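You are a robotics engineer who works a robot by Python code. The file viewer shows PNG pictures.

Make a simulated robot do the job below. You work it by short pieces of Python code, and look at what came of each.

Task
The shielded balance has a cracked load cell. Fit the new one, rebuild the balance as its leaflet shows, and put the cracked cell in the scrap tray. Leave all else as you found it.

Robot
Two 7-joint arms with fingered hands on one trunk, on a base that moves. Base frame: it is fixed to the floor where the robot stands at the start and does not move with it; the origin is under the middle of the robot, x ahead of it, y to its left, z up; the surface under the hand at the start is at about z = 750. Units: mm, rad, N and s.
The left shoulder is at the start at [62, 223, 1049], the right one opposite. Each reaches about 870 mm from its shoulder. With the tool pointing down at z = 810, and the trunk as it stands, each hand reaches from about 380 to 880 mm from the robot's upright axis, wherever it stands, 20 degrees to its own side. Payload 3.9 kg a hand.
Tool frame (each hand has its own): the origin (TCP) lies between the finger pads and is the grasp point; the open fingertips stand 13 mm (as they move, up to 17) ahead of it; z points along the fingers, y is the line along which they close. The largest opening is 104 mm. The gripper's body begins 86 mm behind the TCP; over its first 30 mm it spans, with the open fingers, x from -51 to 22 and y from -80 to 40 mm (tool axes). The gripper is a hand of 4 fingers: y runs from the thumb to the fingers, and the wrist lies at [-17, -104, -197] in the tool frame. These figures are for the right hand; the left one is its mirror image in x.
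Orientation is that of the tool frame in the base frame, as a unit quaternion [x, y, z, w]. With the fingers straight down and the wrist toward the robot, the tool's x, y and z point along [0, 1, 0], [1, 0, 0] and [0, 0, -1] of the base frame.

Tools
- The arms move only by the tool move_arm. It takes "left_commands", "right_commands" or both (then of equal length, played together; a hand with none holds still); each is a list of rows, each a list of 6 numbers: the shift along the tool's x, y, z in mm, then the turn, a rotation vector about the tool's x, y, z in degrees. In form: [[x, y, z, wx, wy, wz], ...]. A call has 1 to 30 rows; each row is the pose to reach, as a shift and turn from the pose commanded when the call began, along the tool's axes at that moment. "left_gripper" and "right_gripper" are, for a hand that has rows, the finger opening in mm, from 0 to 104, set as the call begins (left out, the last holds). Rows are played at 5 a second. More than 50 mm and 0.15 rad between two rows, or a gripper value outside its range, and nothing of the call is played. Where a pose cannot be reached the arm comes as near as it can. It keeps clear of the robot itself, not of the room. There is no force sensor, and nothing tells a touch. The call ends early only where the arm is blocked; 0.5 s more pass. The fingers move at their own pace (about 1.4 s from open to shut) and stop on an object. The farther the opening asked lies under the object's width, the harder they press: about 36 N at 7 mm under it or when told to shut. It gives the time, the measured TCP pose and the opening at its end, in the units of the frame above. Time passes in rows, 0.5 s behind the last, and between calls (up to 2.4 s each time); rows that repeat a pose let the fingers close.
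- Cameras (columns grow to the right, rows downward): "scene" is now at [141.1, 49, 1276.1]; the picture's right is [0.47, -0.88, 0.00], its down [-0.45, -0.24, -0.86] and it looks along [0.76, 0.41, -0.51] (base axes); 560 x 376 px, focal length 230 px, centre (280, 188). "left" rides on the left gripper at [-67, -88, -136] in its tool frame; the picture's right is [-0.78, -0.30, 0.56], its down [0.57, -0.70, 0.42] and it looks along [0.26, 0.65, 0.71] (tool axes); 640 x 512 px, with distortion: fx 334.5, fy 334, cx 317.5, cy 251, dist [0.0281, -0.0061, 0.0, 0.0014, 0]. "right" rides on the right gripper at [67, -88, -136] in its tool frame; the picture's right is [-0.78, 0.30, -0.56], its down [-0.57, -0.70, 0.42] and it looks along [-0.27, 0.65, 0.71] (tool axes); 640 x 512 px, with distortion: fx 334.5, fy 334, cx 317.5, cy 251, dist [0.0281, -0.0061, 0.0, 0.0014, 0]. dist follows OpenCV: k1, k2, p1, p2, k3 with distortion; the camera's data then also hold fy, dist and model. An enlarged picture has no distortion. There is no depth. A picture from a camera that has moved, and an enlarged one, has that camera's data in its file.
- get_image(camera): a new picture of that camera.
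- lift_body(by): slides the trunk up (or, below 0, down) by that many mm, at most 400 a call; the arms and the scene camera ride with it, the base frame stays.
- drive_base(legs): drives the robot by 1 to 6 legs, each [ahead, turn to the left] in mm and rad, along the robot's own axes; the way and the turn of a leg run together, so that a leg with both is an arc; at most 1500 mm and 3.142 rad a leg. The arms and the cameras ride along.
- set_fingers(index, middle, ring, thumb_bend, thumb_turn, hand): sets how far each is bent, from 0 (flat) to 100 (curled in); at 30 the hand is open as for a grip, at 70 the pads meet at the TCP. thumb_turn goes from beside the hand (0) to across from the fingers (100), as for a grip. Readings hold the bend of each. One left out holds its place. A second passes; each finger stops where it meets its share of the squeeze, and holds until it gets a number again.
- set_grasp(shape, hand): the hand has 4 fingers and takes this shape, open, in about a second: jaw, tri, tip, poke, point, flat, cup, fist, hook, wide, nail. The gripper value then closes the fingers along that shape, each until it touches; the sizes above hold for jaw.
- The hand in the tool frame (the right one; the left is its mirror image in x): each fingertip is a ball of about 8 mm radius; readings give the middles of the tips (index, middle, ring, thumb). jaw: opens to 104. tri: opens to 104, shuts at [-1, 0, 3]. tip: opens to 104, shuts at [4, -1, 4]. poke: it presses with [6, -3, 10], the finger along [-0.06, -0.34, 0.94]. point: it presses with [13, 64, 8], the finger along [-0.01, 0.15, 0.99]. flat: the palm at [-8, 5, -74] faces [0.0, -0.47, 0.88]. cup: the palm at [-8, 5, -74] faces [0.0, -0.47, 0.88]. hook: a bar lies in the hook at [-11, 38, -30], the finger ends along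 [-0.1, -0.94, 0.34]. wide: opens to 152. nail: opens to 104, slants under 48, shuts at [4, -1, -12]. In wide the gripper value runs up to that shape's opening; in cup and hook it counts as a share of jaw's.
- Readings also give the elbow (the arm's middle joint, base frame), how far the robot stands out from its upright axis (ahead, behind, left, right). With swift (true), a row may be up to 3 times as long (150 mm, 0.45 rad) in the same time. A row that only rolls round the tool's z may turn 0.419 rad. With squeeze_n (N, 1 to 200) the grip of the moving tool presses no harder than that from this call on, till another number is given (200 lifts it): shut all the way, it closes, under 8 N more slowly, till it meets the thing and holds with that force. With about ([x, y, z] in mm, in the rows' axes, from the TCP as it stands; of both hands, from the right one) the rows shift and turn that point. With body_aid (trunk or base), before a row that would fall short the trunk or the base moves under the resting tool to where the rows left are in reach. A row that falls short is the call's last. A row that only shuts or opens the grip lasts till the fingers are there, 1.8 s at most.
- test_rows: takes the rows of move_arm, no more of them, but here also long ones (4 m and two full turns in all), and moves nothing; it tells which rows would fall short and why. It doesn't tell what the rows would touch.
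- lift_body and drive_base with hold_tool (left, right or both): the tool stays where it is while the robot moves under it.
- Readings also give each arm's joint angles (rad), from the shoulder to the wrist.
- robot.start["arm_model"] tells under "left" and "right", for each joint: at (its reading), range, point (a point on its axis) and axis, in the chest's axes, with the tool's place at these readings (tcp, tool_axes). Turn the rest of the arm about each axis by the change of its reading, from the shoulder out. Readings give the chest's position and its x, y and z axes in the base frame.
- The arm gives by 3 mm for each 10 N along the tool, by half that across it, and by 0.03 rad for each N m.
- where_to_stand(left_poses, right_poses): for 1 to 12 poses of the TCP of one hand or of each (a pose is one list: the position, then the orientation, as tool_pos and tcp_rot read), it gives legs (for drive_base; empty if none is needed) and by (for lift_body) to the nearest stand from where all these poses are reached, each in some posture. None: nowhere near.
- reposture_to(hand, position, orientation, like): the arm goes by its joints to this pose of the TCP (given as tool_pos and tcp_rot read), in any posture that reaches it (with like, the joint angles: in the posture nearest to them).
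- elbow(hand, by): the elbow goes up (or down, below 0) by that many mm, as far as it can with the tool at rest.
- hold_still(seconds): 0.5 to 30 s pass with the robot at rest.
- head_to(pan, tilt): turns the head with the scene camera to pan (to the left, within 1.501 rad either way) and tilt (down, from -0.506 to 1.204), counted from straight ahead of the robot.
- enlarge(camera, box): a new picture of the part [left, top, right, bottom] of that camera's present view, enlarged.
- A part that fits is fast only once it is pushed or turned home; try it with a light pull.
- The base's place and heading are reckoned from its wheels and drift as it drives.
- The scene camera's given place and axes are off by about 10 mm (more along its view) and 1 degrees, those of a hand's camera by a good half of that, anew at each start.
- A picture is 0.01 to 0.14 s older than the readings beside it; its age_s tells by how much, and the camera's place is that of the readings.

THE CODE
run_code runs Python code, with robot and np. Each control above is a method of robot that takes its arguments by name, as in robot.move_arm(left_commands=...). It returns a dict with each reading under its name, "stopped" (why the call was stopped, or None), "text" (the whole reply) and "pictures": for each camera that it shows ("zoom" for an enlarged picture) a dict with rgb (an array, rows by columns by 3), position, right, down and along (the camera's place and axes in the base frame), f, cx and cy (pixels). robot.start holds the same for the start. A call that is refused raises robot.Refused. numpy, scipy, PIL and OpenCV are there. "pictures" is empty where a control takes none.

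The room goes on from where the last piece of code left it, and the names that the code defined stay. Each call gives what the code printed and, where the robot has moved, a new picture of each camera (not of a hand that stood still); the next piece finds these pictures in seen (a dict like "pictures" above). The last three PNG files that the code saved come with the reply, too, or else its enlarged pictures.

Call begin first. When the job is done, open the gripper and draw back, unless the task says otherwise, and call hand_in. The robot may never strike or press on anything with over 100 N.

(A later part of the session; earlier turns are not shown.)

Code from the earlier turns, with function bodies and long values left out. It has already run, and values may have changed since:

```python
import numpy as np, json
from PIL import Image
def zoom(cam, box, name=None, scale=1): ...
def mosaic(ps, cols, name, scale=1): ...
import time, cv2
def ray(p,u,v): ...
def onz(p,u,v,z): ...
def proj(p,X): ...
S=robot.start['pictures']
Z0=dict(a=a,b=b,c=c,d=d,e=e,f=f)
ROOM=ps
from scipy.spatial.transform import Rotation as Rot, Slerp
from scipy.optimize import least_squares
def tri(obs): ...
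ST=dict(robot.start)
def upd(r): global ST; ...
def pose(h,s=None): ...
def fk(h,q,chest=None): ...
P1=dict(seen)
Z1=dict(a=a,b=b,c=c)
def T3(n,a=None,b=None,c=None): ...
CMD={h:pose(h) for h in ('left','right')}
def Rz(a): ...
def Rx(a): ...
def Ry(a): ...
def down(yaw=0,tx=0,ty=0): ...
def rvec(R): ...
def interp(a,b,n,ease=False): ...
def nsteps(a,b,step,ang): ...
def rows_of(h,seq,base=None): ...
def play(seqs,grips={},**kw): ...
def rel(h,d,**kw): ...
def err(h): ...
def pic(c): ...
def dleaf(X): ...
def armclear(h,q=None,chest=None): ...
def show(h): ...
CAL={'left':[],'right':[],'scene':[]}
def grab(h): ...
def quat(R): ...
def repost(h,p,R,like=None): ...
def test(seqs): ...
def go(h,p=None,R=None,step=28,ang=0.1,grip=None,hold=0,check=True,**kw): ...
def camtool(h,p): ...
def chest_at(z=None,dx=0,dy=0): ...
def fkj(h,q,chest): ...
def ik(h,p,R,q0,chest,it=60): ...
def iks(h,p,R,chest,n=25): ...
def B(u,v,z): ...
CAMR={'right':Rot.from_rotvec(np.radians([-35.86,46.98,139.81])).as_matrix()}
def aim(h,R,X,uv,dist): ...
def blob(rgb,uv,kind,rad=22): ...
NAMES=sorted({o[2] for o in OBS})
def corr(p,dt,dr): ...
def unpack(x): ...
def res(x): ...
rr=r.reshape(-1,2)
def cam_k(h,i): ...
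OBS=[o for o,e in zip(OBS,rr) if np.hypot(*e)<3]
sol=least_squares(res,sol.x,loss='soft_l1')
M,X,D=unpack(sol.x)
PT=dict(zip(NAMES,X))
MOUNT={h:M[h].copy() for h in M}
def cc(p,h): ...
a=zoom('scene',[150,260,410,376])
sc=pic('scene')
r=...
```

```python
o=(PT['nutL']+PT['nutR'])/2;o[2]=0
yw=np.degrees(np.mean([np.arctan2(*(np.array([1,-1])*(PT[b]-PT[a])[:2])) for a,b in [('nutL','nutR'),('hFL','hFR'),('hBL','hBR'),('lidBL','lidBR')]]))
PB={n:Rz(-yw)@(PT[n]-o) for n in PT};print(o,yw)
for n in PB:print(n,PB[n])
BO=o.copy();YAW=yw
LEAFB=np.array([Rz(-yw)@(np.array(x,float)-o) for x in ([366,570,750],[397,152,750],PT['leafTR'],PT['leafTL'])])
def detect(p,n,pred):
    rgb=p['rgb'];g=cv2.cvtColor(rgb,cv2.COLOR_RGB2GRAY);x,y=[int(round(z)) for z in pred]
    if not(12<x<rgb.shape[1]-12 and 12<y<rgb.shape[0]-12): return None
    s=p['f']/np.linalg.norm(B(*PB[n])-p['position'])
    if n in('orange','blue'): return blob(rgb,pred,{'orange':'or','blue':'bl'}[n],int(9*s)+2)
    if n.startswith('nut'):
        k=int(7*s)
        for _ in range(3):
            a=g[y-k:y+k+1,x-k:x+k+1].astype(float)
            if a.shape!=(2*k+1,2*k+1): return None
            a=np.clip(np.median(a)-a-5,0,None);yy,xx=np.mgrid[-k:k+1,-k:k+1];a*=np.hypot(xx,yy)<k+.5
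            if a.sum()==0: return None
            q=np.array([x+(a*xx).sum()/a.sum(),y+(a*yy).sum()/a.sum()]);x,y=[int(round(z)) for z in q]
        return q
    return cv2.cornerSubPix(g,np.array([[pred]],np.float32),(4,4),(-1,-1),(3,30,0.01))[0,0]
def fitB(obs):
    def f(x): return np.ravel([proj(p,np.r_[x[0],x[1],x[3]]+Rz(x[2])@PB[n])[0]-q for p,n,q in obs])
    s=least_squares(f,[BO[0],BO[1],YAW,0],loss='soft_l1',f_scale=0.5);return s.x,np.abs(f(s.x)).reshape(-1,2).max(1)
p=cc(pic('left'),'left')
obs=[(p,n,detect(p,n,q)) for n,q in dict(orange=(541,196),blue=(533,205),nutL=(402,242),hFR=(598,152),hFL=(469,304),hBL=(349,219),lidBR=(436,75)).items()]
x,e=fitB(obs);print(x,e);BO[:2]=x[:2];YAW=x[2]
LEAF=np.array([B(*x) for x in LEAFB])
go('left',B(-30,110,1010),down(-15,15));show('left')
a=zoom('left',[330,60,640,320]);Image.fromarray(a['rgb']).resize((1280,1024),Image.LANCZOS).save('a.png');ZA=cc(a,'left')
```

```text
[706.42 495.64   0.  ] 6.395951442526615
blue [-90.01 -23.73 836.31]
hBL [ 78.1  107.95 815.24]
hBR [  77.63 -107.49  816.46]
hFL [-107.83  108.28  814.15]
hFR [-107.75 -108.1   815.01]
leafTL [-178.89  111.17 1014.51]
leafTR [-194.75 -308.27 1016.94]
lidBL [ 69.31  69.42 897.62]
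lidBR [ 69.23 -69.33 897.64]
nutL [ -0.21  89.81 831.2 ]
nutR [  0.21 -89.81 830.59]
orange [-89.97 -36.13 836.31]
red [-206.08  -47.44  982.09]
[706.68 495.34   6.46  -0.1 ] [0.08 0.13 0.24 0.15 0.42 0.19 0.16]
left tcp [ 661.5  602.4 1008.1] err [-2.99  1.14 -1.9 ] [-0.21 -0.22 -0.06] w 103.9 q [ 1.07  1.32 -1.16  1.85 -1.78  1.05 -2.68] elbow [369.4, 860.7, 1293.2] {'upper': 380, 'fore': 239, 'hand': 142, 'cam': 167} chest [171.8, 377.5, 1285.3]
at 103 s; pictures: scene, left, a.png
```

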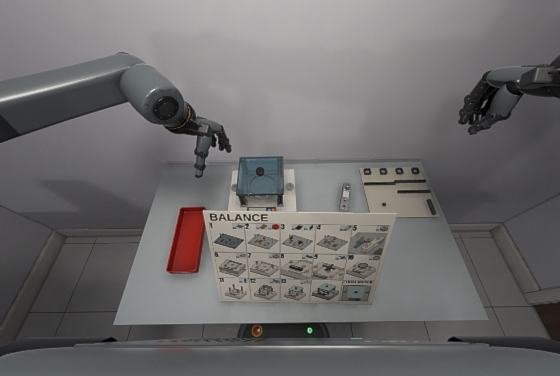

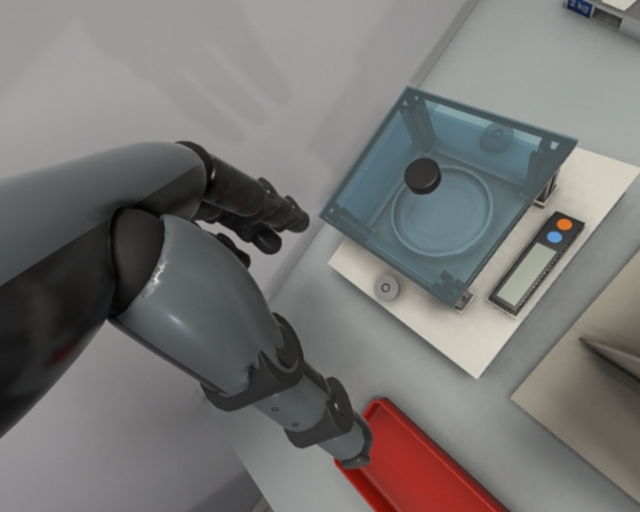

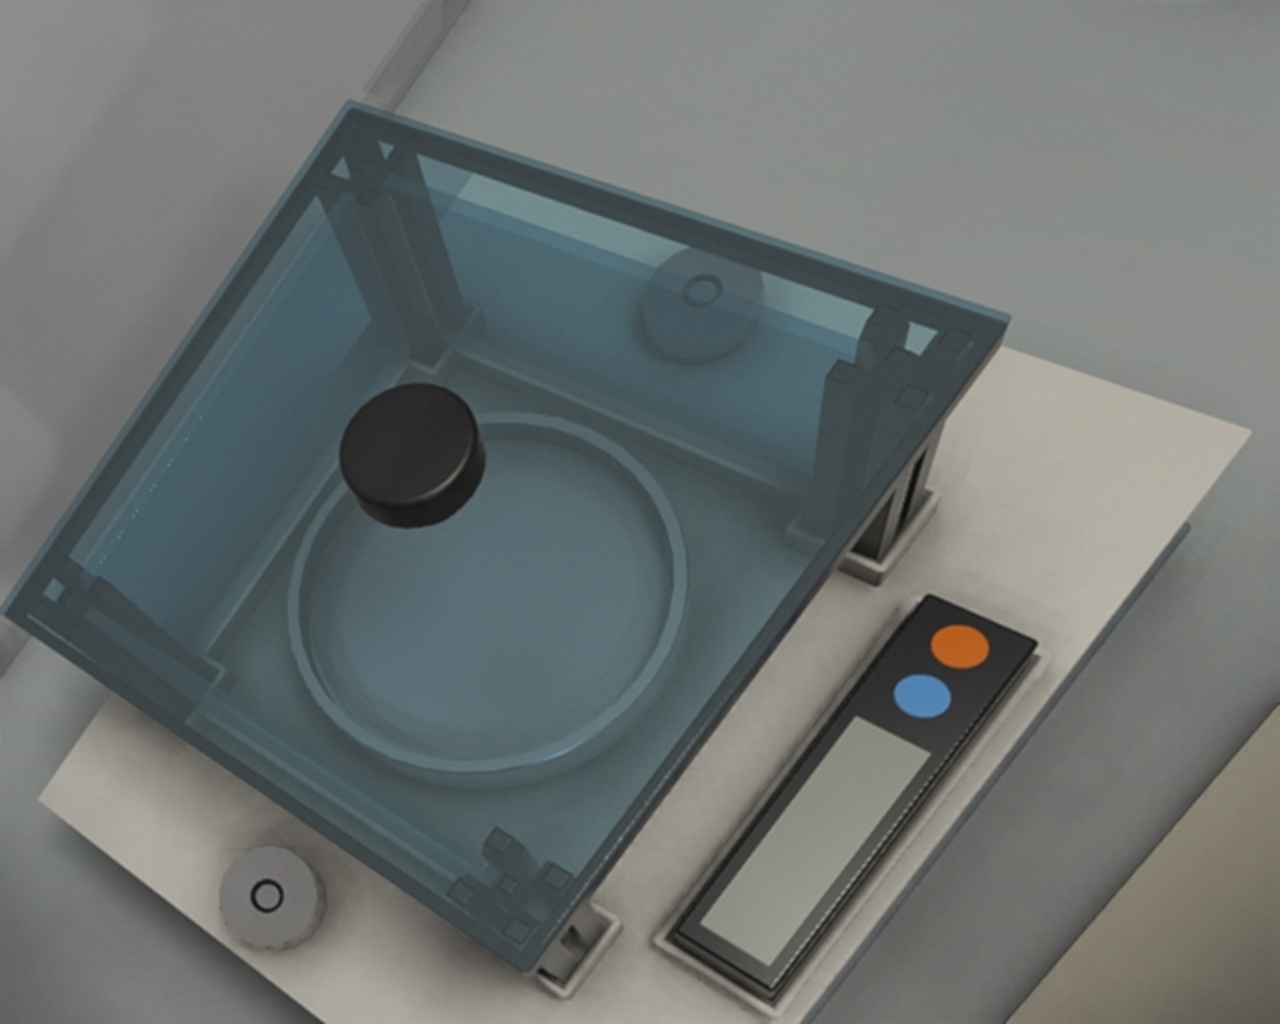

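```python
go('left',B(-20,260,1120),down(0,10))
upd(robot.head_to(pan=0.0,tilt=0.15))
HP=np.array([700,380,1400.])
ch=chest_at()
for yaw in (-60,-30,0,30,60,90,120):
    Q=iks('right',HP,down(yaw),ch,12); print(yaw,len(Q),[np.round(q,1).tolist() for q in Q[:3]])
print(ST['robot x, y, heading'],ST['chest position'])
```

```text
-60 3 [[2.5, 0.7, -1.7, 1.5, 2.0, -2.0, 2.2], [2.4, 0.7, -1.7, 1.5, 2.0, -2.0, 2.2], [2.4, 0.7, -1.8, 1.1, -1.3, 2.0, -1.3]]
-30 1 [[2.9, 0.7, -2.5, 1.4, -0.8, 1.3, -1.9]]
0 3 [[2.1, 1.0, -1.2, 1.5, -1.6, 1.7, -2.1], [2.9, 0.8, -2.5, 1.6, -0.7, 1.0, -2.4], [2.9, 1.0, -2.2, 1.9, 2.1, -1.1, 1.2]]
30 4 [[1.6, 0.9, -0.6, 1.5, -1.8, 1.8, -2.7], [1.4, 0.7, -0.4, 1.9, 1.2, -2.0, 0.8], [1.6, 1.0, -0.7, 1.9, 1.5, -1.7, 0.8]]
60 4 [[2.8, 1.0, -2.5, 1.6, -0.2, 1.0, 2.5], [1.7, 1.1, -0.8, 1.8, 1.8, -1.5, 0.3], [1.4, 0.6, -0.2, 1.8, 1.4, -2.0, 0.3]]
90 6 [[2.5, 1.0, -1.9, 1.4, 2.8, -1.3, -0.7], [1.5, 0.6, -0.2, 1.1, -1.7, 2.0, 2.6], [1.6, 0.9, -0.5, 1.5, 1.9, -1.7, -0.2]]
120 6 [[1.9, 0.8, -1.2, 0.9, -0.7, 1.8, 1.9], [1.9, 0.8, -1.3, 0.9, -0.7, 1.8, 1.9], [1.7, 0.7, -0.9, 0.9, -1.0, 1.9, 2.0]]
[174.1, 377.4, 0.099] [171.8, 377.5, 1285.3]
at 106 s; pictures: scene, left
```

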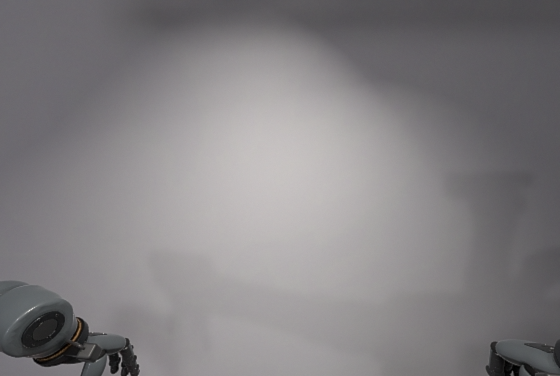

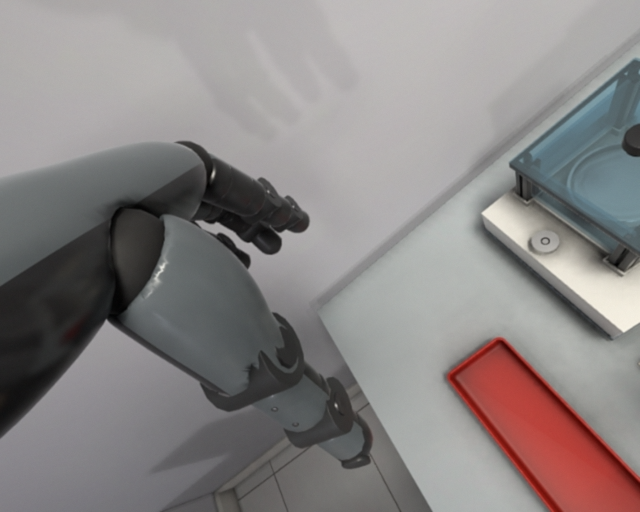

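```python
HP=np.array([690,370,1390.])
SIL={'tip30':[],'tri30':[],'tip6':[]}
def shape(h,s,w=None):
    r=upd(robot.set_grasp(shape=s,hand=h))
    if w is not None: r=go(h,grip=w,hold=5,check=False)
    return r
def snap():
    for s,w in (('tri',30),('tip',30),(None,6)):
        if s: shape('right',s,w)
        else: go('right',grip=w,hold=4,check=False)
        sc=pic('scene');p,R=pose('right');c=proj(sc,p+R@np.array([-10,-15,-55]))[0]
        z=zoom('scene',[c[0]-90,c[1]-60,c[0]+90,c[1]+60])
        SIL[(s or 'tip')+str(w)].append(dict(pic=z,pose=pose('right'),tips=ST['right_fingertips']))
repost('right',HP,down(0),like=[2.6,1.0,-1.9,1.8,2.0,-1.2,1.2]);show('right')
for yaw in (0,-25,-50,25,50,75,100):
    try: go('right',HP,down(yaw))
    except RuntimeError as e: print(yaw,str(e)[:150]); continue
    show('right'); snap()
mosaic([s['pic'] for s in SIL['tip30']],3,'a.png',1.0)
```

```text
Traceback (most recent call last):
  File "code23", line 15, in <module>
    repost('right',HP,down(0),like=[2.6,1.0,-1.9,1.8,2.0,-1.2,1.2]);show('right')
    ~~~~~~^^^^^^^^^^^^^^^^^^^^^^^^^^^^^^^^^^^^^^^^^^^^^^^^^^^^^^^^^
  File "code12", line 6, in repost
    r=upd(robot.reposture_to(**a)); CMD[h]=(np.array(p,float),R); return r
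          ~~~~~~~~~~~~~~~~~~^^^^^
Refused: it found no way there; nothing moved
at 106 s; pictures: scene
```

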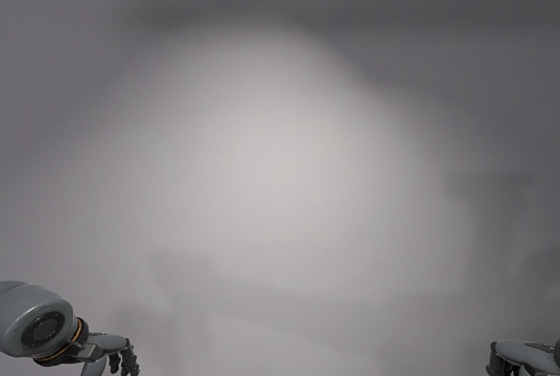

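```python
go('right',(660,250,1300),down(0));show('right')
HP=np.array([690,370,1380.])
for p,yaw in ((HP,0),(HP,-25),(HP+[0,60,0],-45),(HP,25),(HP+[0,120,0],40)):
    try: go('right',p,down(yaw))
    except RuntimeError as e: print(yaw,str(e)[:150]); continue
    show('right'); snap()
mosaic([s['pic'] for s in SIL['tip30']],3,'a.png',1.0)
```

```text
right tcp [ 656.2  250.4 1301.2] err [-3.8  0.4  1.2] [-0.16 -0.16  0.16] w 8.9 q [ 1.61  1.57 -0.96  2.05 -1.58  1.54 -2.16] elbow [414.4, -68.5, 1404.1] {'upper': 392, 'fore': 464, 'hand': 309, 'cam': 423} chest [172.9, 377.9, 1285.6]
right tcp [ 687.5  369.8 1377.8] err [-2.5 -0.2 -2.2] [-0.08 -0.24 -0.  ] w 8.9 q [ 1.87  1.06 -1.01  1.63 -1.69  1.76 -2.09] elbow [507.6, 44.0, 1445.0] {'upper': 391, 'fore': 447, 'hand': 395, 'cam': 504} chest [172.7, 377.6, 1285.7]
right tcp [ 687.2  370.4 1380. ] err [-2.8  0.4  0. ] [ 0.16 -0.04  0.09] w 6.8 q [ 2.13  0.99 -1.32  1.53 -1.61  1.87 -1.71] elbow [493.8, 79.9, 1490.7] {'upper': 401, 'fore': 487, 'hand': 397, 'cam': 514} chest [172.6, 378.5, 1283.9]
right tcp [ 686.3  427.8 1382.4] err [-3.7 -2.2  2.4] [-0.08 -0.41  0.03] w 6.4 q [ 2.33  0.68 -1.59  1.22 -1.45  1.94 -1.42] elbow [484.4, 173.2, 1524.0] {'upper': 405, 'fore': 514, 'hand': 401, 'cam': 526} chest [172.3, 378.2, 1284.0]
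right tcp [ 688.   368.2 1381.8] err [-2.  -1.8  1.8] [ 0.2  -0.54  0.07] w 5.3 q [ 2.09  1.25 -1.39  1.66 -1.32  1.34 -2.56] elbow [458.9, 11.8, 1473.5] {'upper': 400, 'fore': 492, 'hand': 397, 'cam': 504} chest [172.0, 376.5, 1284.0]
right tcp [ 685.6  488.6 1380.1] err [-4.4 -1.4  0.1] [ 0.01 -0.26 -0.05] w 4.9 q [ 2.09  0.91 -1.36  1.41 -1.27  1.27 -2.71] elbow [507.5, 96.9, 1480.4] {'upper': 399, 'fore': 472, 'hand': 400, 'cam': 504} chest [171.6, 376.4, 1283.5]
at 165 s; pictures: scene, right, a.png
```

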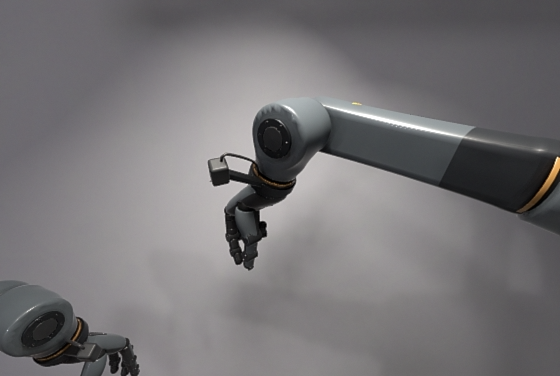

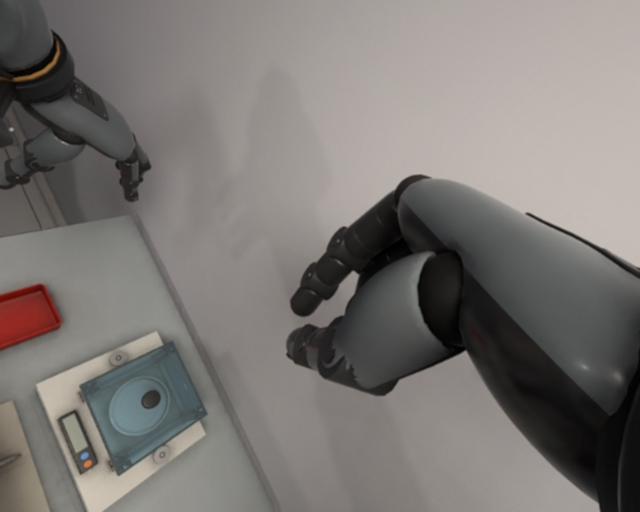

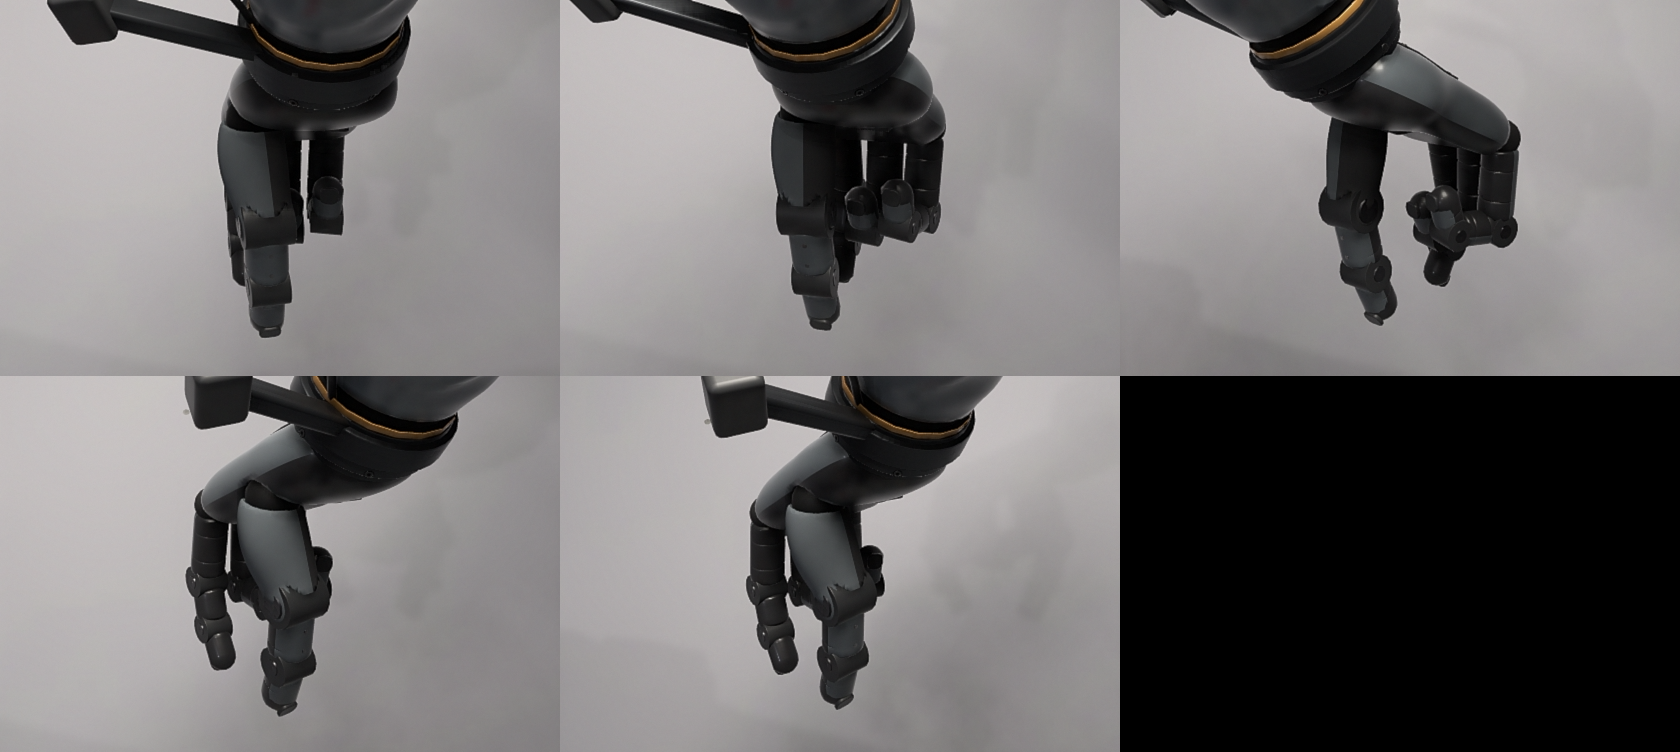

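```python
go('right',(620,300,1280),down(10));show('right')
ch=chest_at()
def excursion(h,q0,q1,ch):
    P=np.array([fkj(h,q0+(q1-q0)*s,ch)[0] for s in np.linspace(0,1,25)])
    a,b=P[0],P[-1];d=b-a;t=np.clip((P-a)@d/max(d@d,1e-6),0,1)
    return np.linalg.norm(P-a-np.outer(t,d),axis=1).max(),min(a[2],b[2])-P[:,2].min(),P[:,0].max()
q0=np.array(ST['right_joint angles'])
for p,R in [((620,300,1280),down(90)),((640,380,1380),down(90)),((700,200,1150),down(10,-30)),((700,250,1150),down(40,-35)),((680,250,1120),down(30,-20))]:
    Q=iks('right',p,R,ch,20)
    print(p,[(np.round(q,1).tolist(),np.round(excursion('right',q0,q,ch)).tolist()) for q in sorted(Q,key=lambda q:excursion('right',q0,q,ch)[0])[:3]])
```

```text
right tcp [ 616.3  296.8 1278.7] err [-3.7 -3.2 -1.3] [ 0.42 -0.21  0.23] w 6.4 q [ 2.03  1.59 -1.43  2.18 -1.48  1.33 -2.15] elbow [400.6, -59.9, 1440.5] {'upper': 399, 'fore': 460, 'hand': 275, 'cam': 400} chest [171.5, 376.1, 1283.7]
(620, 300, 1280) [([2.4, 1.5, -2.2, 1.9, -0.5, 1.1, 2.1], [43.0, 7.0, 654.0]), ([1.2, 1.3, -0.7, 1.8, -1.0, 1.4, 2.5], [65.0, 2.0, 673.0]), ([1.1, 1.3, -0.6, 1.8, -1.1, 1.5, 2.5], [67.0, 2.0, 672.0])]
(640, 380, 1380) [([2.5, 1.2, -2.2, 1.6, -0.3, 1.2, 2.2], [36.0, 0.0, 662.0]), ([2.3, 1.2, -1.8, 1.6, -0.5, 1.2, 2.3], [43.0, 0.0, 675.0]), ([2.6, 1.2, -2.0, 1.7, 2.8, -1.1, -0.7], [300.0, 0.0, 822.0])]
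(700, 200, 1150) [([-0.1, 1.7, 0.2, 2.4, -2.4, 0.8, -2.0], [37.0, 0.0, 701.0]), ([-1.1, 1.9, 1.2, 2.4, -2.5, 0.7, -1.7], [49.0, 0.0, 713.0]), ([-0.1, 1.1, 0.2, 2.4, -2.5, 1.1, -2.5], [98.0, 0.0, 700.0])]
(700, 250, 1150) [([-0.6, 2.0, 0.5, 2.2, -2.1, -0.0, -2.4], [66.0, 0.0, 732.0]), ([0.1, 0.1, 0.4, 2.2, -2.2, 1.4, 2.5], [202.0, 0.0, 703.0]), ([0.2, -0.1, 0.5, 2.2, -2.3, 1.5, 2.4], [221.0, 0.0, 705.0])]
(680, 250, 1120) [([0.3, 1.7, -0.3, 2.3, -2.0, 0.6, -2.5], [28.0, 0.0, 682.0]), ([0.2, 1.6, -0.2, 2.3, -2.0, 0.6, -2.6], [30.0, 0.0, 681.0]), ([2.4, 1.7, -2.5, 2.3, -2.2, 0.4, -2.1], [40.0, 0.0, 697.0])]
at 168 s; pictures: scene, right
```

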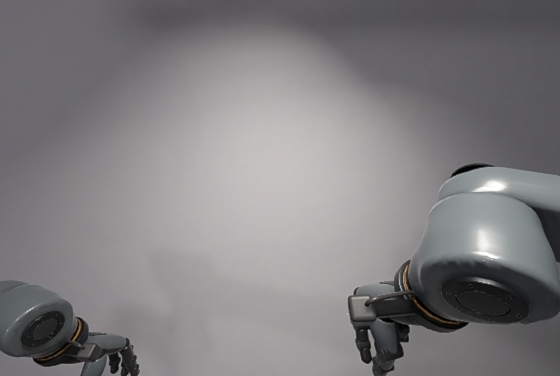

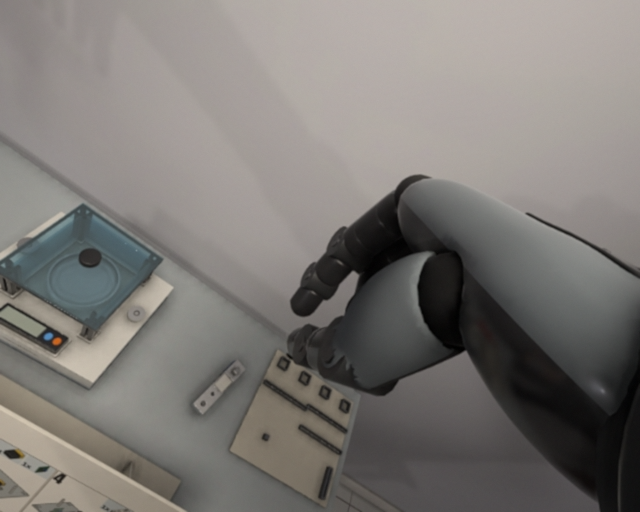

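```python
repost('right',(640,380,1380),down(90),like=[2.4,1.2,-2.0,1.6,-0.4,1.2,2.2]);show('right')
for p,yaw in (((660,380,1400),90),((660,380,1400),68),((640,380,1400),115)):
    try: go('right',p,down(yaw))
    except RuntimeError as e: print(yaw,str(e)[:150]); continue
    show('right'); snap()
mosaic([s['pic'] for k in SIL for s in SIL[k][5:]],3,'a.png',1.0)
```

```text
right tcp [ 639.   380.1 1380. ] err [-1.   0.1  0. ] [-0.11 -0.23  0.  ] w 6.4 q [ 2.35  1.25 -1.95  1.61 -0.4   1.2   2.27] elbow [436.2, 18.0, 1504.1] {'upper': 406, 'fore': 521, 'hand': 380, 'cam': 502} chest [171.9, 376.8, 1284.0]
right tcp [ 660.6  380.4 1399.7] err [ 0.6  0.4 -0.3] [-0.11 -0.23  0.11] w 6.4 q [ 2.34  1.18 -1.94  1.47 -0.38  1.27  2.24] elbow [447.1, 33.5, 1505.6] {'upper': 405, 'fore': 520, 'hand': 406, 'cam': 524} chest [172.3, 377.0, 1283.9]
right tcp [ 659.3  380.7 1401. ] err [-0.7  0.7  1. ] [-0.18  0.27  0.1 ] w 6.2 q [ 2.48  1.25 -2.03  1.59 -0.53  1.11  2.66] elbow [420.3, 19.9, 1520.9] {'upper': 408, 'fore': 541, 'hand': 406, 'cam': 523} chest [172.0, 376.7, 1284.0]
right tcp [ 638.3  381.7 1398.5] err [-1.7  1.7 -1.5] [ 0.25 -0.06 -0.18] w 5.7 q [ 2.24  1.1  -1.83  1.38 -0.29  1.5   1.89] elbow [470.4, 51.9, 1498.1] {'upper': 403, 'fore': 502, 'hand': 399, 'cam': 526} chest [172.2, 377.0, 1283.6]
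at 205 s; pictures: scene, right, a.png
```

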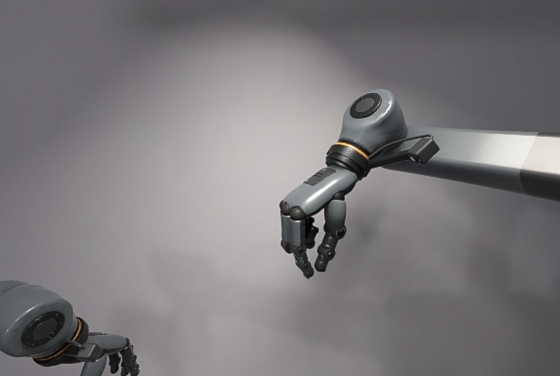

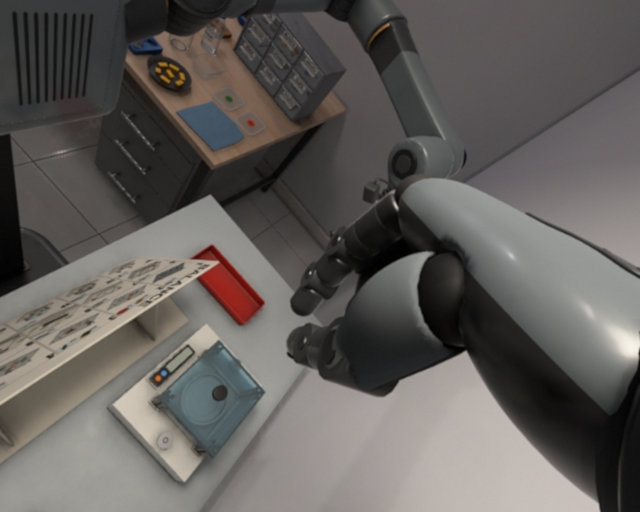

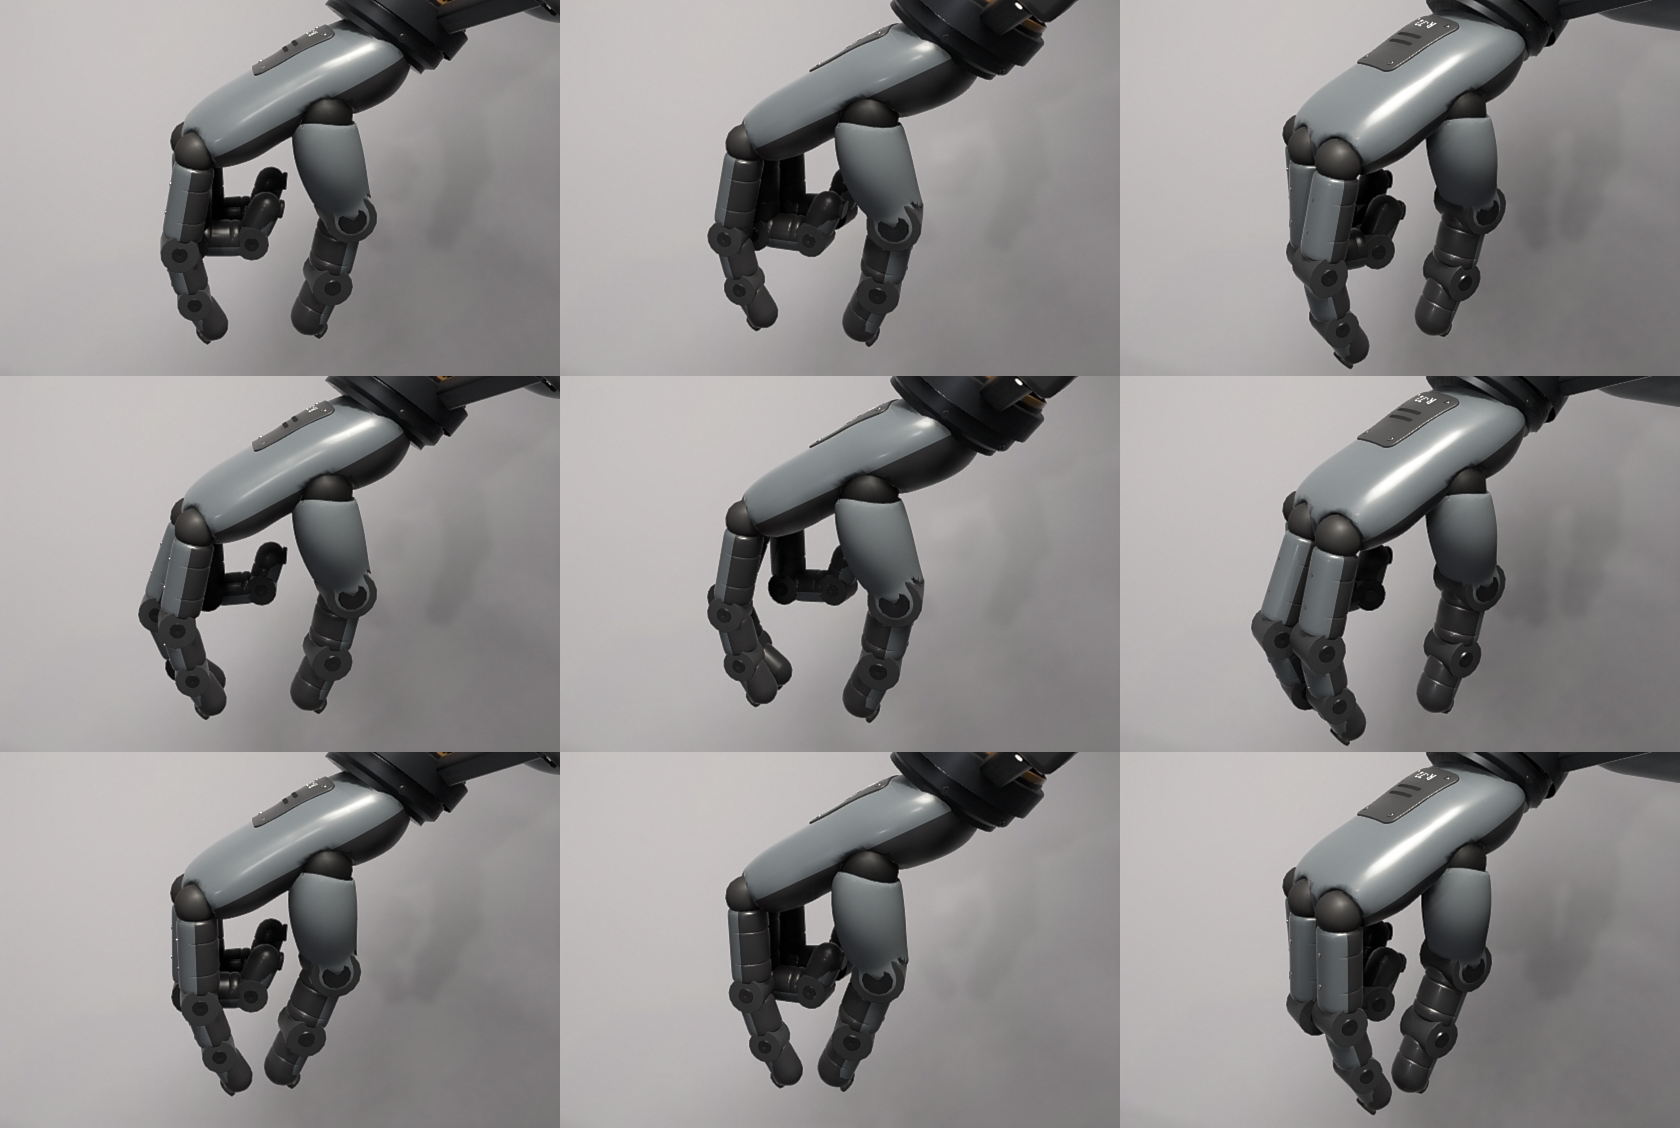

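```python
so=[]
for n,uv in dict(nutL=(293,238),nutR=(502,227),hBL=(282,178),hBR=(517,165),lidBL=(309,125),lidBR=(472,118),leafTL=(196,318),leafTR=(870,300)).items(): so.append((Z1['c'],PT[n],np.array(uv)/2))
for i,f,uv in [(5,0,(213,326)),(5,3,(306,319)),(6,0,(203,313)),(6,3,(297,326)),(7,0,(234,348)),(7,3,(311,319)),(3,0,(221,279)),(3,3,(277,319)),(0,3,(265,318))]:
    s=SIL['tip30'][i];so.append((s['pic'],s['pose'][0]+s['pose'][1]@np.array(s['tips'][f]),np.array(uv)))
f=lambda x:np.r_[np.ravel([proj(corr(p,x[:3],x[3:]*1e-3),X)[0]-q for p,X,q in so]),x/20]
s=least_squares(f,np.zeros(6));MOUNT['scene']=s.x;print(s.x,f(s.x)[:-6].round(1))
from scipy import ndimage as ndi
gx,gy,gz=np.meshgrid(np.arange(-60,40,2.),np.arange(-110,70,2.),np.arange(-130,20,2.),indexing='ij');G=np.stack([gx,gy,gz],-1).reshape(-1,3)
HULL={}
for k in SIL:
    keep=np.ones(len(G),bool)
    for s in SIL[k]:
        g=cv2.cvtColor(s['pic']['rgb'],cv2.COLOR_RGB2GRAY);e=cv2.Canny(cv2.GaussianBlur(g,(3,3),0),25,60)
        m=(g<95)|(cv2.dilate(e,np.ones((2,2)))>0)
        bg=~ndi.binary_closing(m,iterations=2,border_value=0);lab,n=ndi.label(bg)
        rgb=s['pic']['rgb'].astype(int);blue=(rgb[...,1]-rgb[...,0])>2
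        m=ndi.binary_closing(m|blue,iterations=3)|m|blue
        lab,n=ndi.label(~m);sz=ndi.sum(~m,lab,range(1,n+1))
        for j in range(n):
            if sz[j]<1200 and g[lab==j+1].mean()>190: m[lab==j+1]=True
        s['m']=m
        uv=proj(cc(s['pic'],'scene'),G@s['pose'][1].T+s['pose'][0]).round().astype(int)
        ins=(uv[:,0]>=0)&(uv[:,0]<560)&(uv[:,1]>=0)&(uv[:,1]<376)
        v=np.ones(len(G),bool);v[ins]=m[uv[ins,1],uv[ins,0]];keep&=v
    V=keep.reshape(gx.shape);surf=V&~ndi.binary_erosion(V);HULL[k]=G[surf.ravel()]
    print(k,len(HULL[k]))
import matplotlib;matplotlib.use('Agg');import matplotlib.pyplot as plt
fig,ax=plt.subplots(2,3,figsize=(14,8))
for j,k in enumerate(HULL):
    H=HULL[k];ax[0,j].scatter(H[:,1],-H[:,2],s=3,c=H[:,0]);ax[1,j].scatter(H[:,0],-H[:,2],s=3,c=H[:,1]);ax[0,j].set_title(k)
for a in ax.ravel():a.set_aspect('equal');a.grid()
plt.tight_layout();plt.savefig('a.png',dpi=90);plt.close()
```

```text
[  0.11  -6.67   3.32 -10.09  -7.2    4.8 ] [ 1.2 -0.3 -0.6 -0.   0.3 -0.5 -1.1  0.1  0.4  0.3  0.  -0.   1.1 -0.1 -2.1  1.5 -0.8 -1.   1.4  0.8 -1.7  0.7  2.5 -2.7 -1.9  2.7 -0.8  1.9  0.4  0.1  1.3
 -1.2  0.2 -2.1]
tip30 9971
tri30 11499
tip6 10130
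Traceback (most recent call last):
  File "code27", line 28, in <module>
    import matplotlib;matplotlib.use('Agg');import matplotlib.pyplot as plt
    ^^^^^^^^^^^^^^^^^
ModuleNotFoundError: No module named 'matplotlib'
at 205 s; pictures: none, as the robot has not moved
```

```python
def drawpts(H,i,j,k,sc=3,sj=1,rng_=((-110,70),(-130,20))):
    (a0,a1),(b0,b1)=rng_;im=np.full(((b1-b0)*sc,(a1-a0)*sc,3),255,np.uint8)
    for t in range(-200,200,20):
        cv2.line(im,((t-a0)*sc,0),((t-a0)*sc,2000),(200,200,200) if t else (255,0,0));cv2.line(im,(0,(t-b0)*sc),(2000,(t-b0)*sc),(200,200,200) if t else (255,0,0))
    for p in H[np.argsort(H[:,k])]:
        c=int(np.clip(128+2*p[k],0,255));cv2.circle(im,(int((p[i]-a0)*sc),int((p[j]-b0)*sc)),2,(c,80,255-c),-1)
    return im
mosaic([drawpts(HULL[k],1,2,0) for k in HULL]+[drawpts(HULL[k],0,2,1) for k in HULL],3,'a.png')
```

```text
at 205 s; pictures: a.png
```

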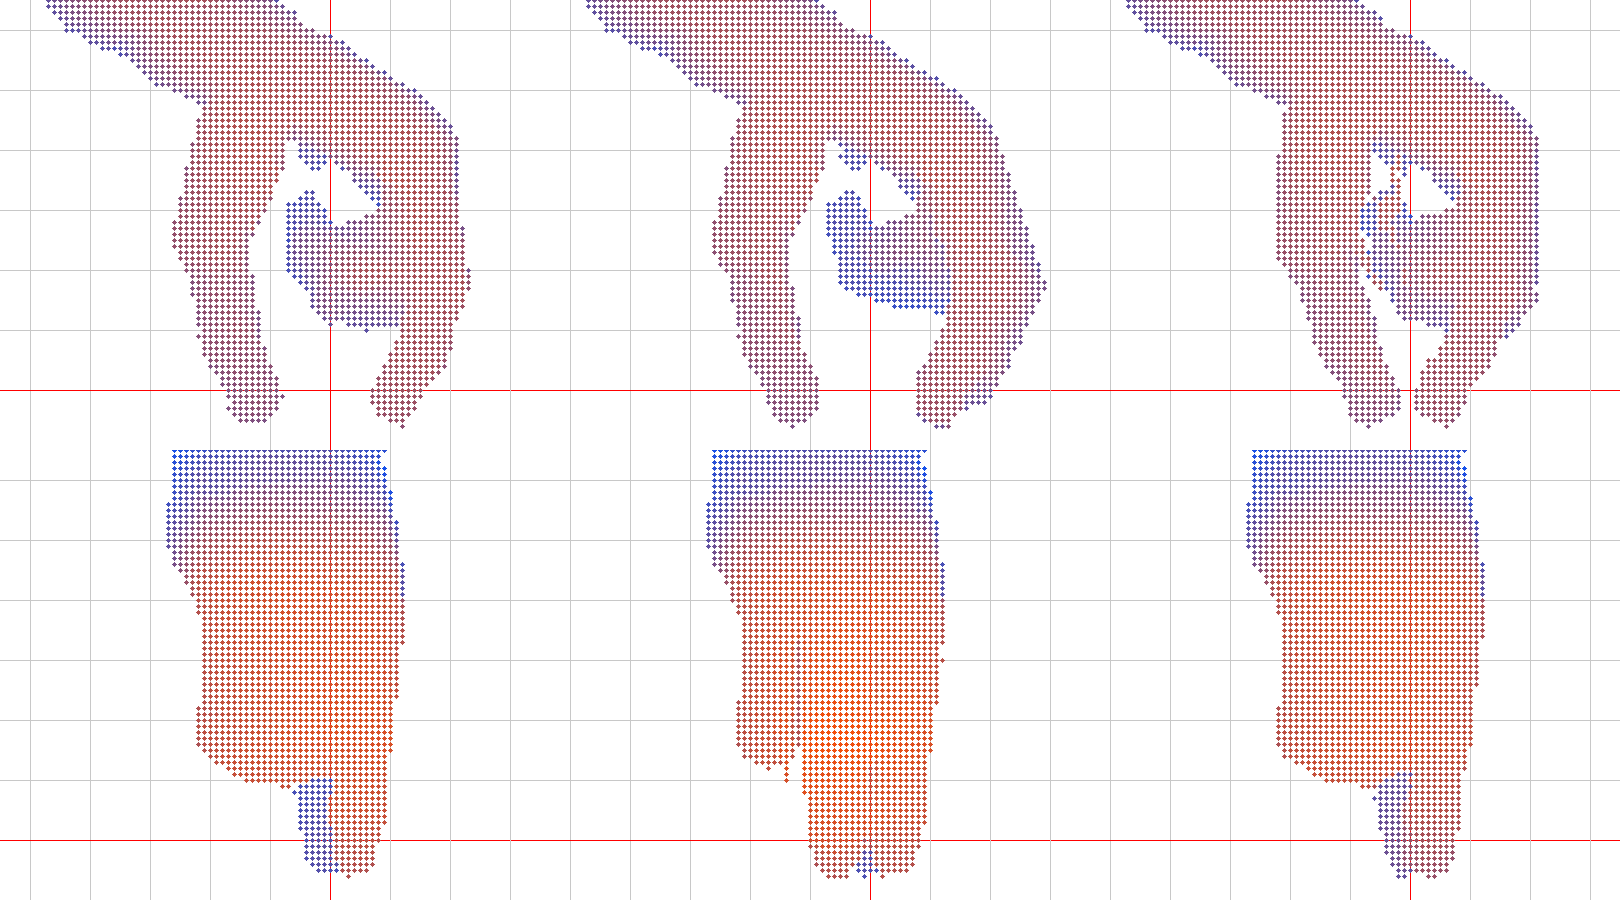

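```python
def toB(X): return (np.array(X,float)-BO)@Rz(YAW)
def overlay(p,polys,name=None,scale=1,col=(0,255,0),world=False,im=None):
    im=np.ascontiguousarray(cv2.resize(p['rgb'],None,fx=scale,fy=scale,interpolation=cv2.INTER_CUBIC)) if im is None else im
    for P in polys:
        P=np.array(P,float);X=P if world else P@Rz(YAW).T+BO
        uv=((proj(p,X)+0.5)*scale-0.5)*16
        if len(uv)==1: cv2.circle(im,tuple(int(z) for z in uv[0]),32,col,-1,cv2.LINE_AA,4)
        else: cv2.polylines(im,[uv.astype(np.int32)],False,col,1,cv2.LINE_AA,4)
    if name: Image.fromarray(im).save(name)
    return im
def circ(u,v,z,r,n=48): t=np.linspace(0,2*np.pi,n+1);return np.c_[u+r*np.cos(t),v+r*np.sin(t),z+0*t]
def rect(u0,u1,v0,v1,z): return [(u0,v0,z),(u1,v0,z),(u1,v1,z),(u0,v1,z),(u0,v0,z)]
def onzB(p,u,v,z): return toB(onz(p,u,v,z))
o_,d_=ray(ZA,410/2,441/2);o_=toB(o_);d_=d_@Rz(YAW);t=-(o_[:2]@d_[:2])/(d_[:2]@d_[:2]);print('knob top',o_+t*d_)
o_,d_=ray(ZA,489/2,591/2);o_=toB(o_);d_=d_@Rz(YAW);t=-(o_[:2]@d_[:2])/(d_[:2]@d_[:2]);print('pan rim centre',o_+t*d_)
L0=cc(CAL['left'][0]['pic'],'left');L1=cc(CAL['left'][1]['pic'],'left');L7=cc(CAL['left'][7]['pic'],'left');L4=cc(CAL['left'][4]['pic'],'left');L3=cc(CAL['left'][3]['pic'],'left')
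print('table BL',onzB(L0,321,316,750),'back edge',onzB(L0,480,190,750),'FL',toB(tri([(L4,429,457),(L3,163,492)])[0]))
print('tray',toB(tri([(L0,457,336),(L1,359,329),(L7,342,299)])[0]),toB(tri([(L0,415,367),(L1,330,372),(L7,310,343)])[0]),toB(tri([(L0,581,482),(L1,491,421),(L7,463,393)])[0]))
print('leafbase',onzB(L7,425,287,754))
overlay(ZA,[circ(0,0,921,12),circ(0,0,846,45),circ(0,90,831,13),rect(-69.3,69.3,-69.3,69.3,897.6),rect(-108,78,-108,108,815)],'a.png',2)
```

```text
knob top [ -1.02  -1.53 919.45]
pan rim centre [ -2.13  -3.09 833.78]
table BL [162.45 393.   750.  ] back edge [154.3  -11.46 750.  ] FL [-383.52  398.39  747.99]
tray [-51.02 191.91 781.7 ] [-50.37 273.18 787.01] [-250.75  189.2   791.16]
leafbase [-139.69  108.26  754.  ]
at 205 s; pictures: a.png
```

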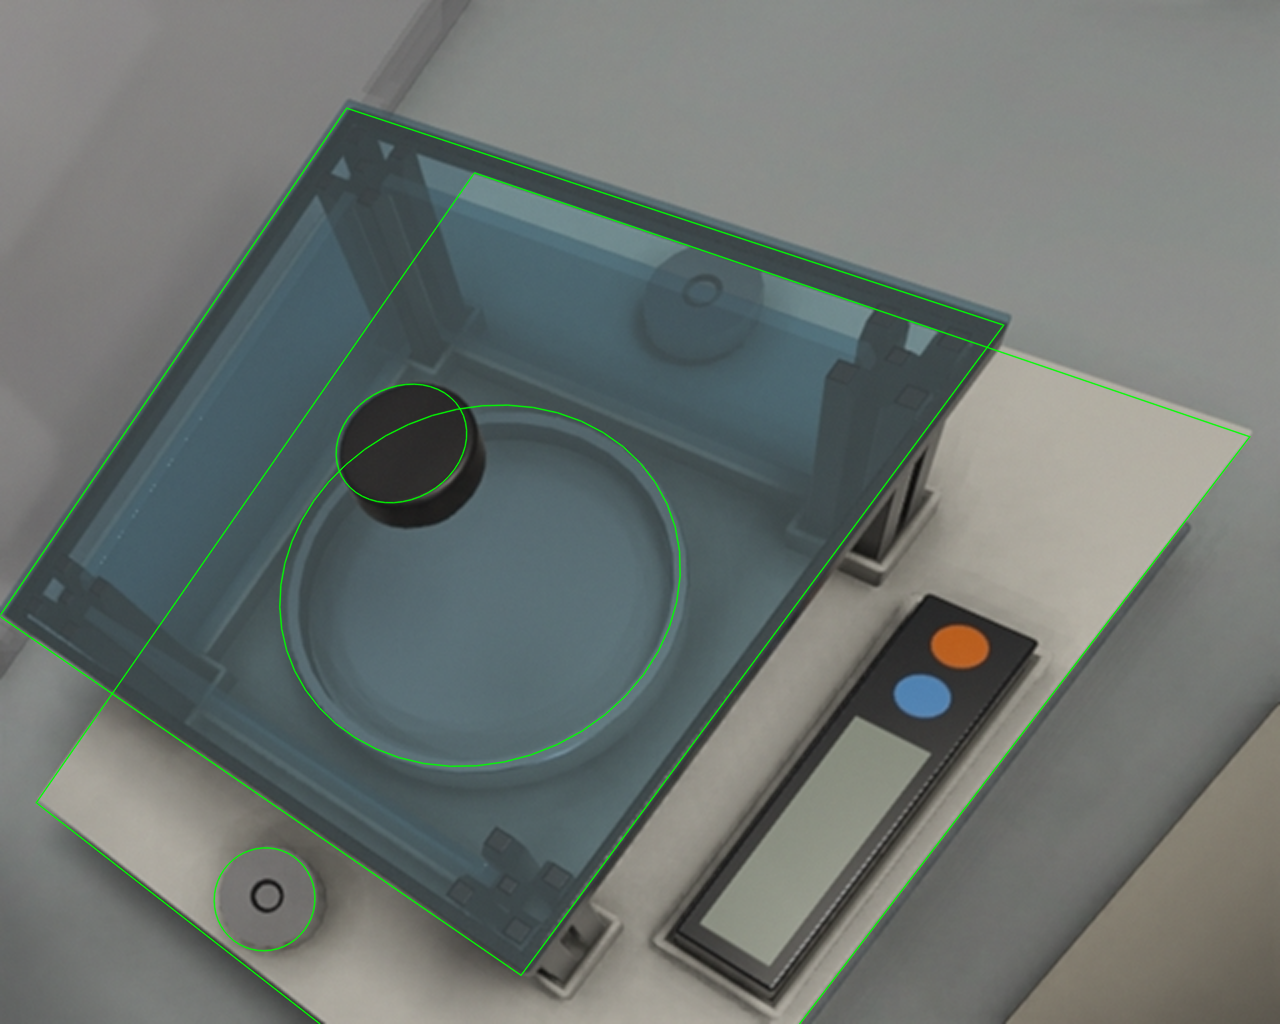

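```python
def meas(h,n=3):
    P=[];Rs=[]
    for i in range(n):
        r=play({h:[CMD[h]]});P.append(pose(h)[0])
        if h in r['pictures']:
            c,C=camtool(h,r['pictures'][h]);U,_,V=np.linalg.svd(C);Rs.append(U@V@CAMR[h].T)
        Rs.append(pose(h)[1])
    return np.mean(P,0),Rot.from_matrix(np.array(Rs)).mean().as_matrix()
def sync(h,n=3):
    CMD[h]=meas(h,n);return CMD[h]
def goc(h,p=None,R=None,n=3,**kw):
    p=np.array(CMD[h][0] if p is None else p,float);R=CMD[h][1] if R is None else R
    go(h,p,R,**kw);sync(h,n);return go(h,p,R,check=False,hold=1)
def tcp_for(h,X,R,c): 
    c=np.array(c,float)*[1 if h=='right' else -1,1,1];return np.array(X)-R@c
TRI=(-1,1.3,4)
go('right',(680,100,1200),down(80));show('right')
upd(robot.head_to(pan=0.15,tilt=1.0))
shape('left','tri',50)
RL=down(YAW+18)
go('left',tcp_for('left',B(0,0,1080),RL,TRI),RL);show('left')
goc('left',tcp_for('left',B(0,0,960),RL,TRI),RL);show('left')
p=cc(pic('left'),'left')
overlay(p,[circ(0,0,921,12.5),circ(0,-90,831,13),rect(-69.3,69.3,-69.3,69.3,897.6),rect(-108,78,-108,108,815)],'a.png',2)
```

```text
right tcp [ 679.9   99.1 1199.8] err [-0.1 -0.9 -0.2] [0.25 0.21 0.02] w 6.4 q [ 1.94  1.84 -2.04  1.69 -0.64  1.24  1.79] elbow [343.9, -99.0, 1398.6] {'upper': 398, 'fore': 435, 'hand': 237, 'cam': 355} chest [172.8, 377.8, 1285.3]
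left tcp [ 702.9  493.5 1082.8] err [-3.02 -0.39 -1.2 ] [0.06 0.1  0.13] w 49.5 q [ 1.33  0.93 -1.15  1.89 -2.21  1.59 -1.62] elbow [468.0, 786.3, 1300.1] {'upper': 340, 'fore': 275, 'hand': 189, 'cam': 235} chest [171.4, 376.0, 1285.4]
left tcp [704.5 495.5 963.8] err [-1.42  1.61 -0.2 ] [0.   0.   0.03] w 49.5 q [ 1.2   0.84 -1.3   1.81 -2.41  1.44 -1.52] elbow [470.2, 775.6, 1247.2] {'upper': 302, 'fore': 165, 'hand': 136, 'cam': 148} chest [171.1, 377.8, 1285.6]
at 218 s; pictures: scene, right, left, a.png
```

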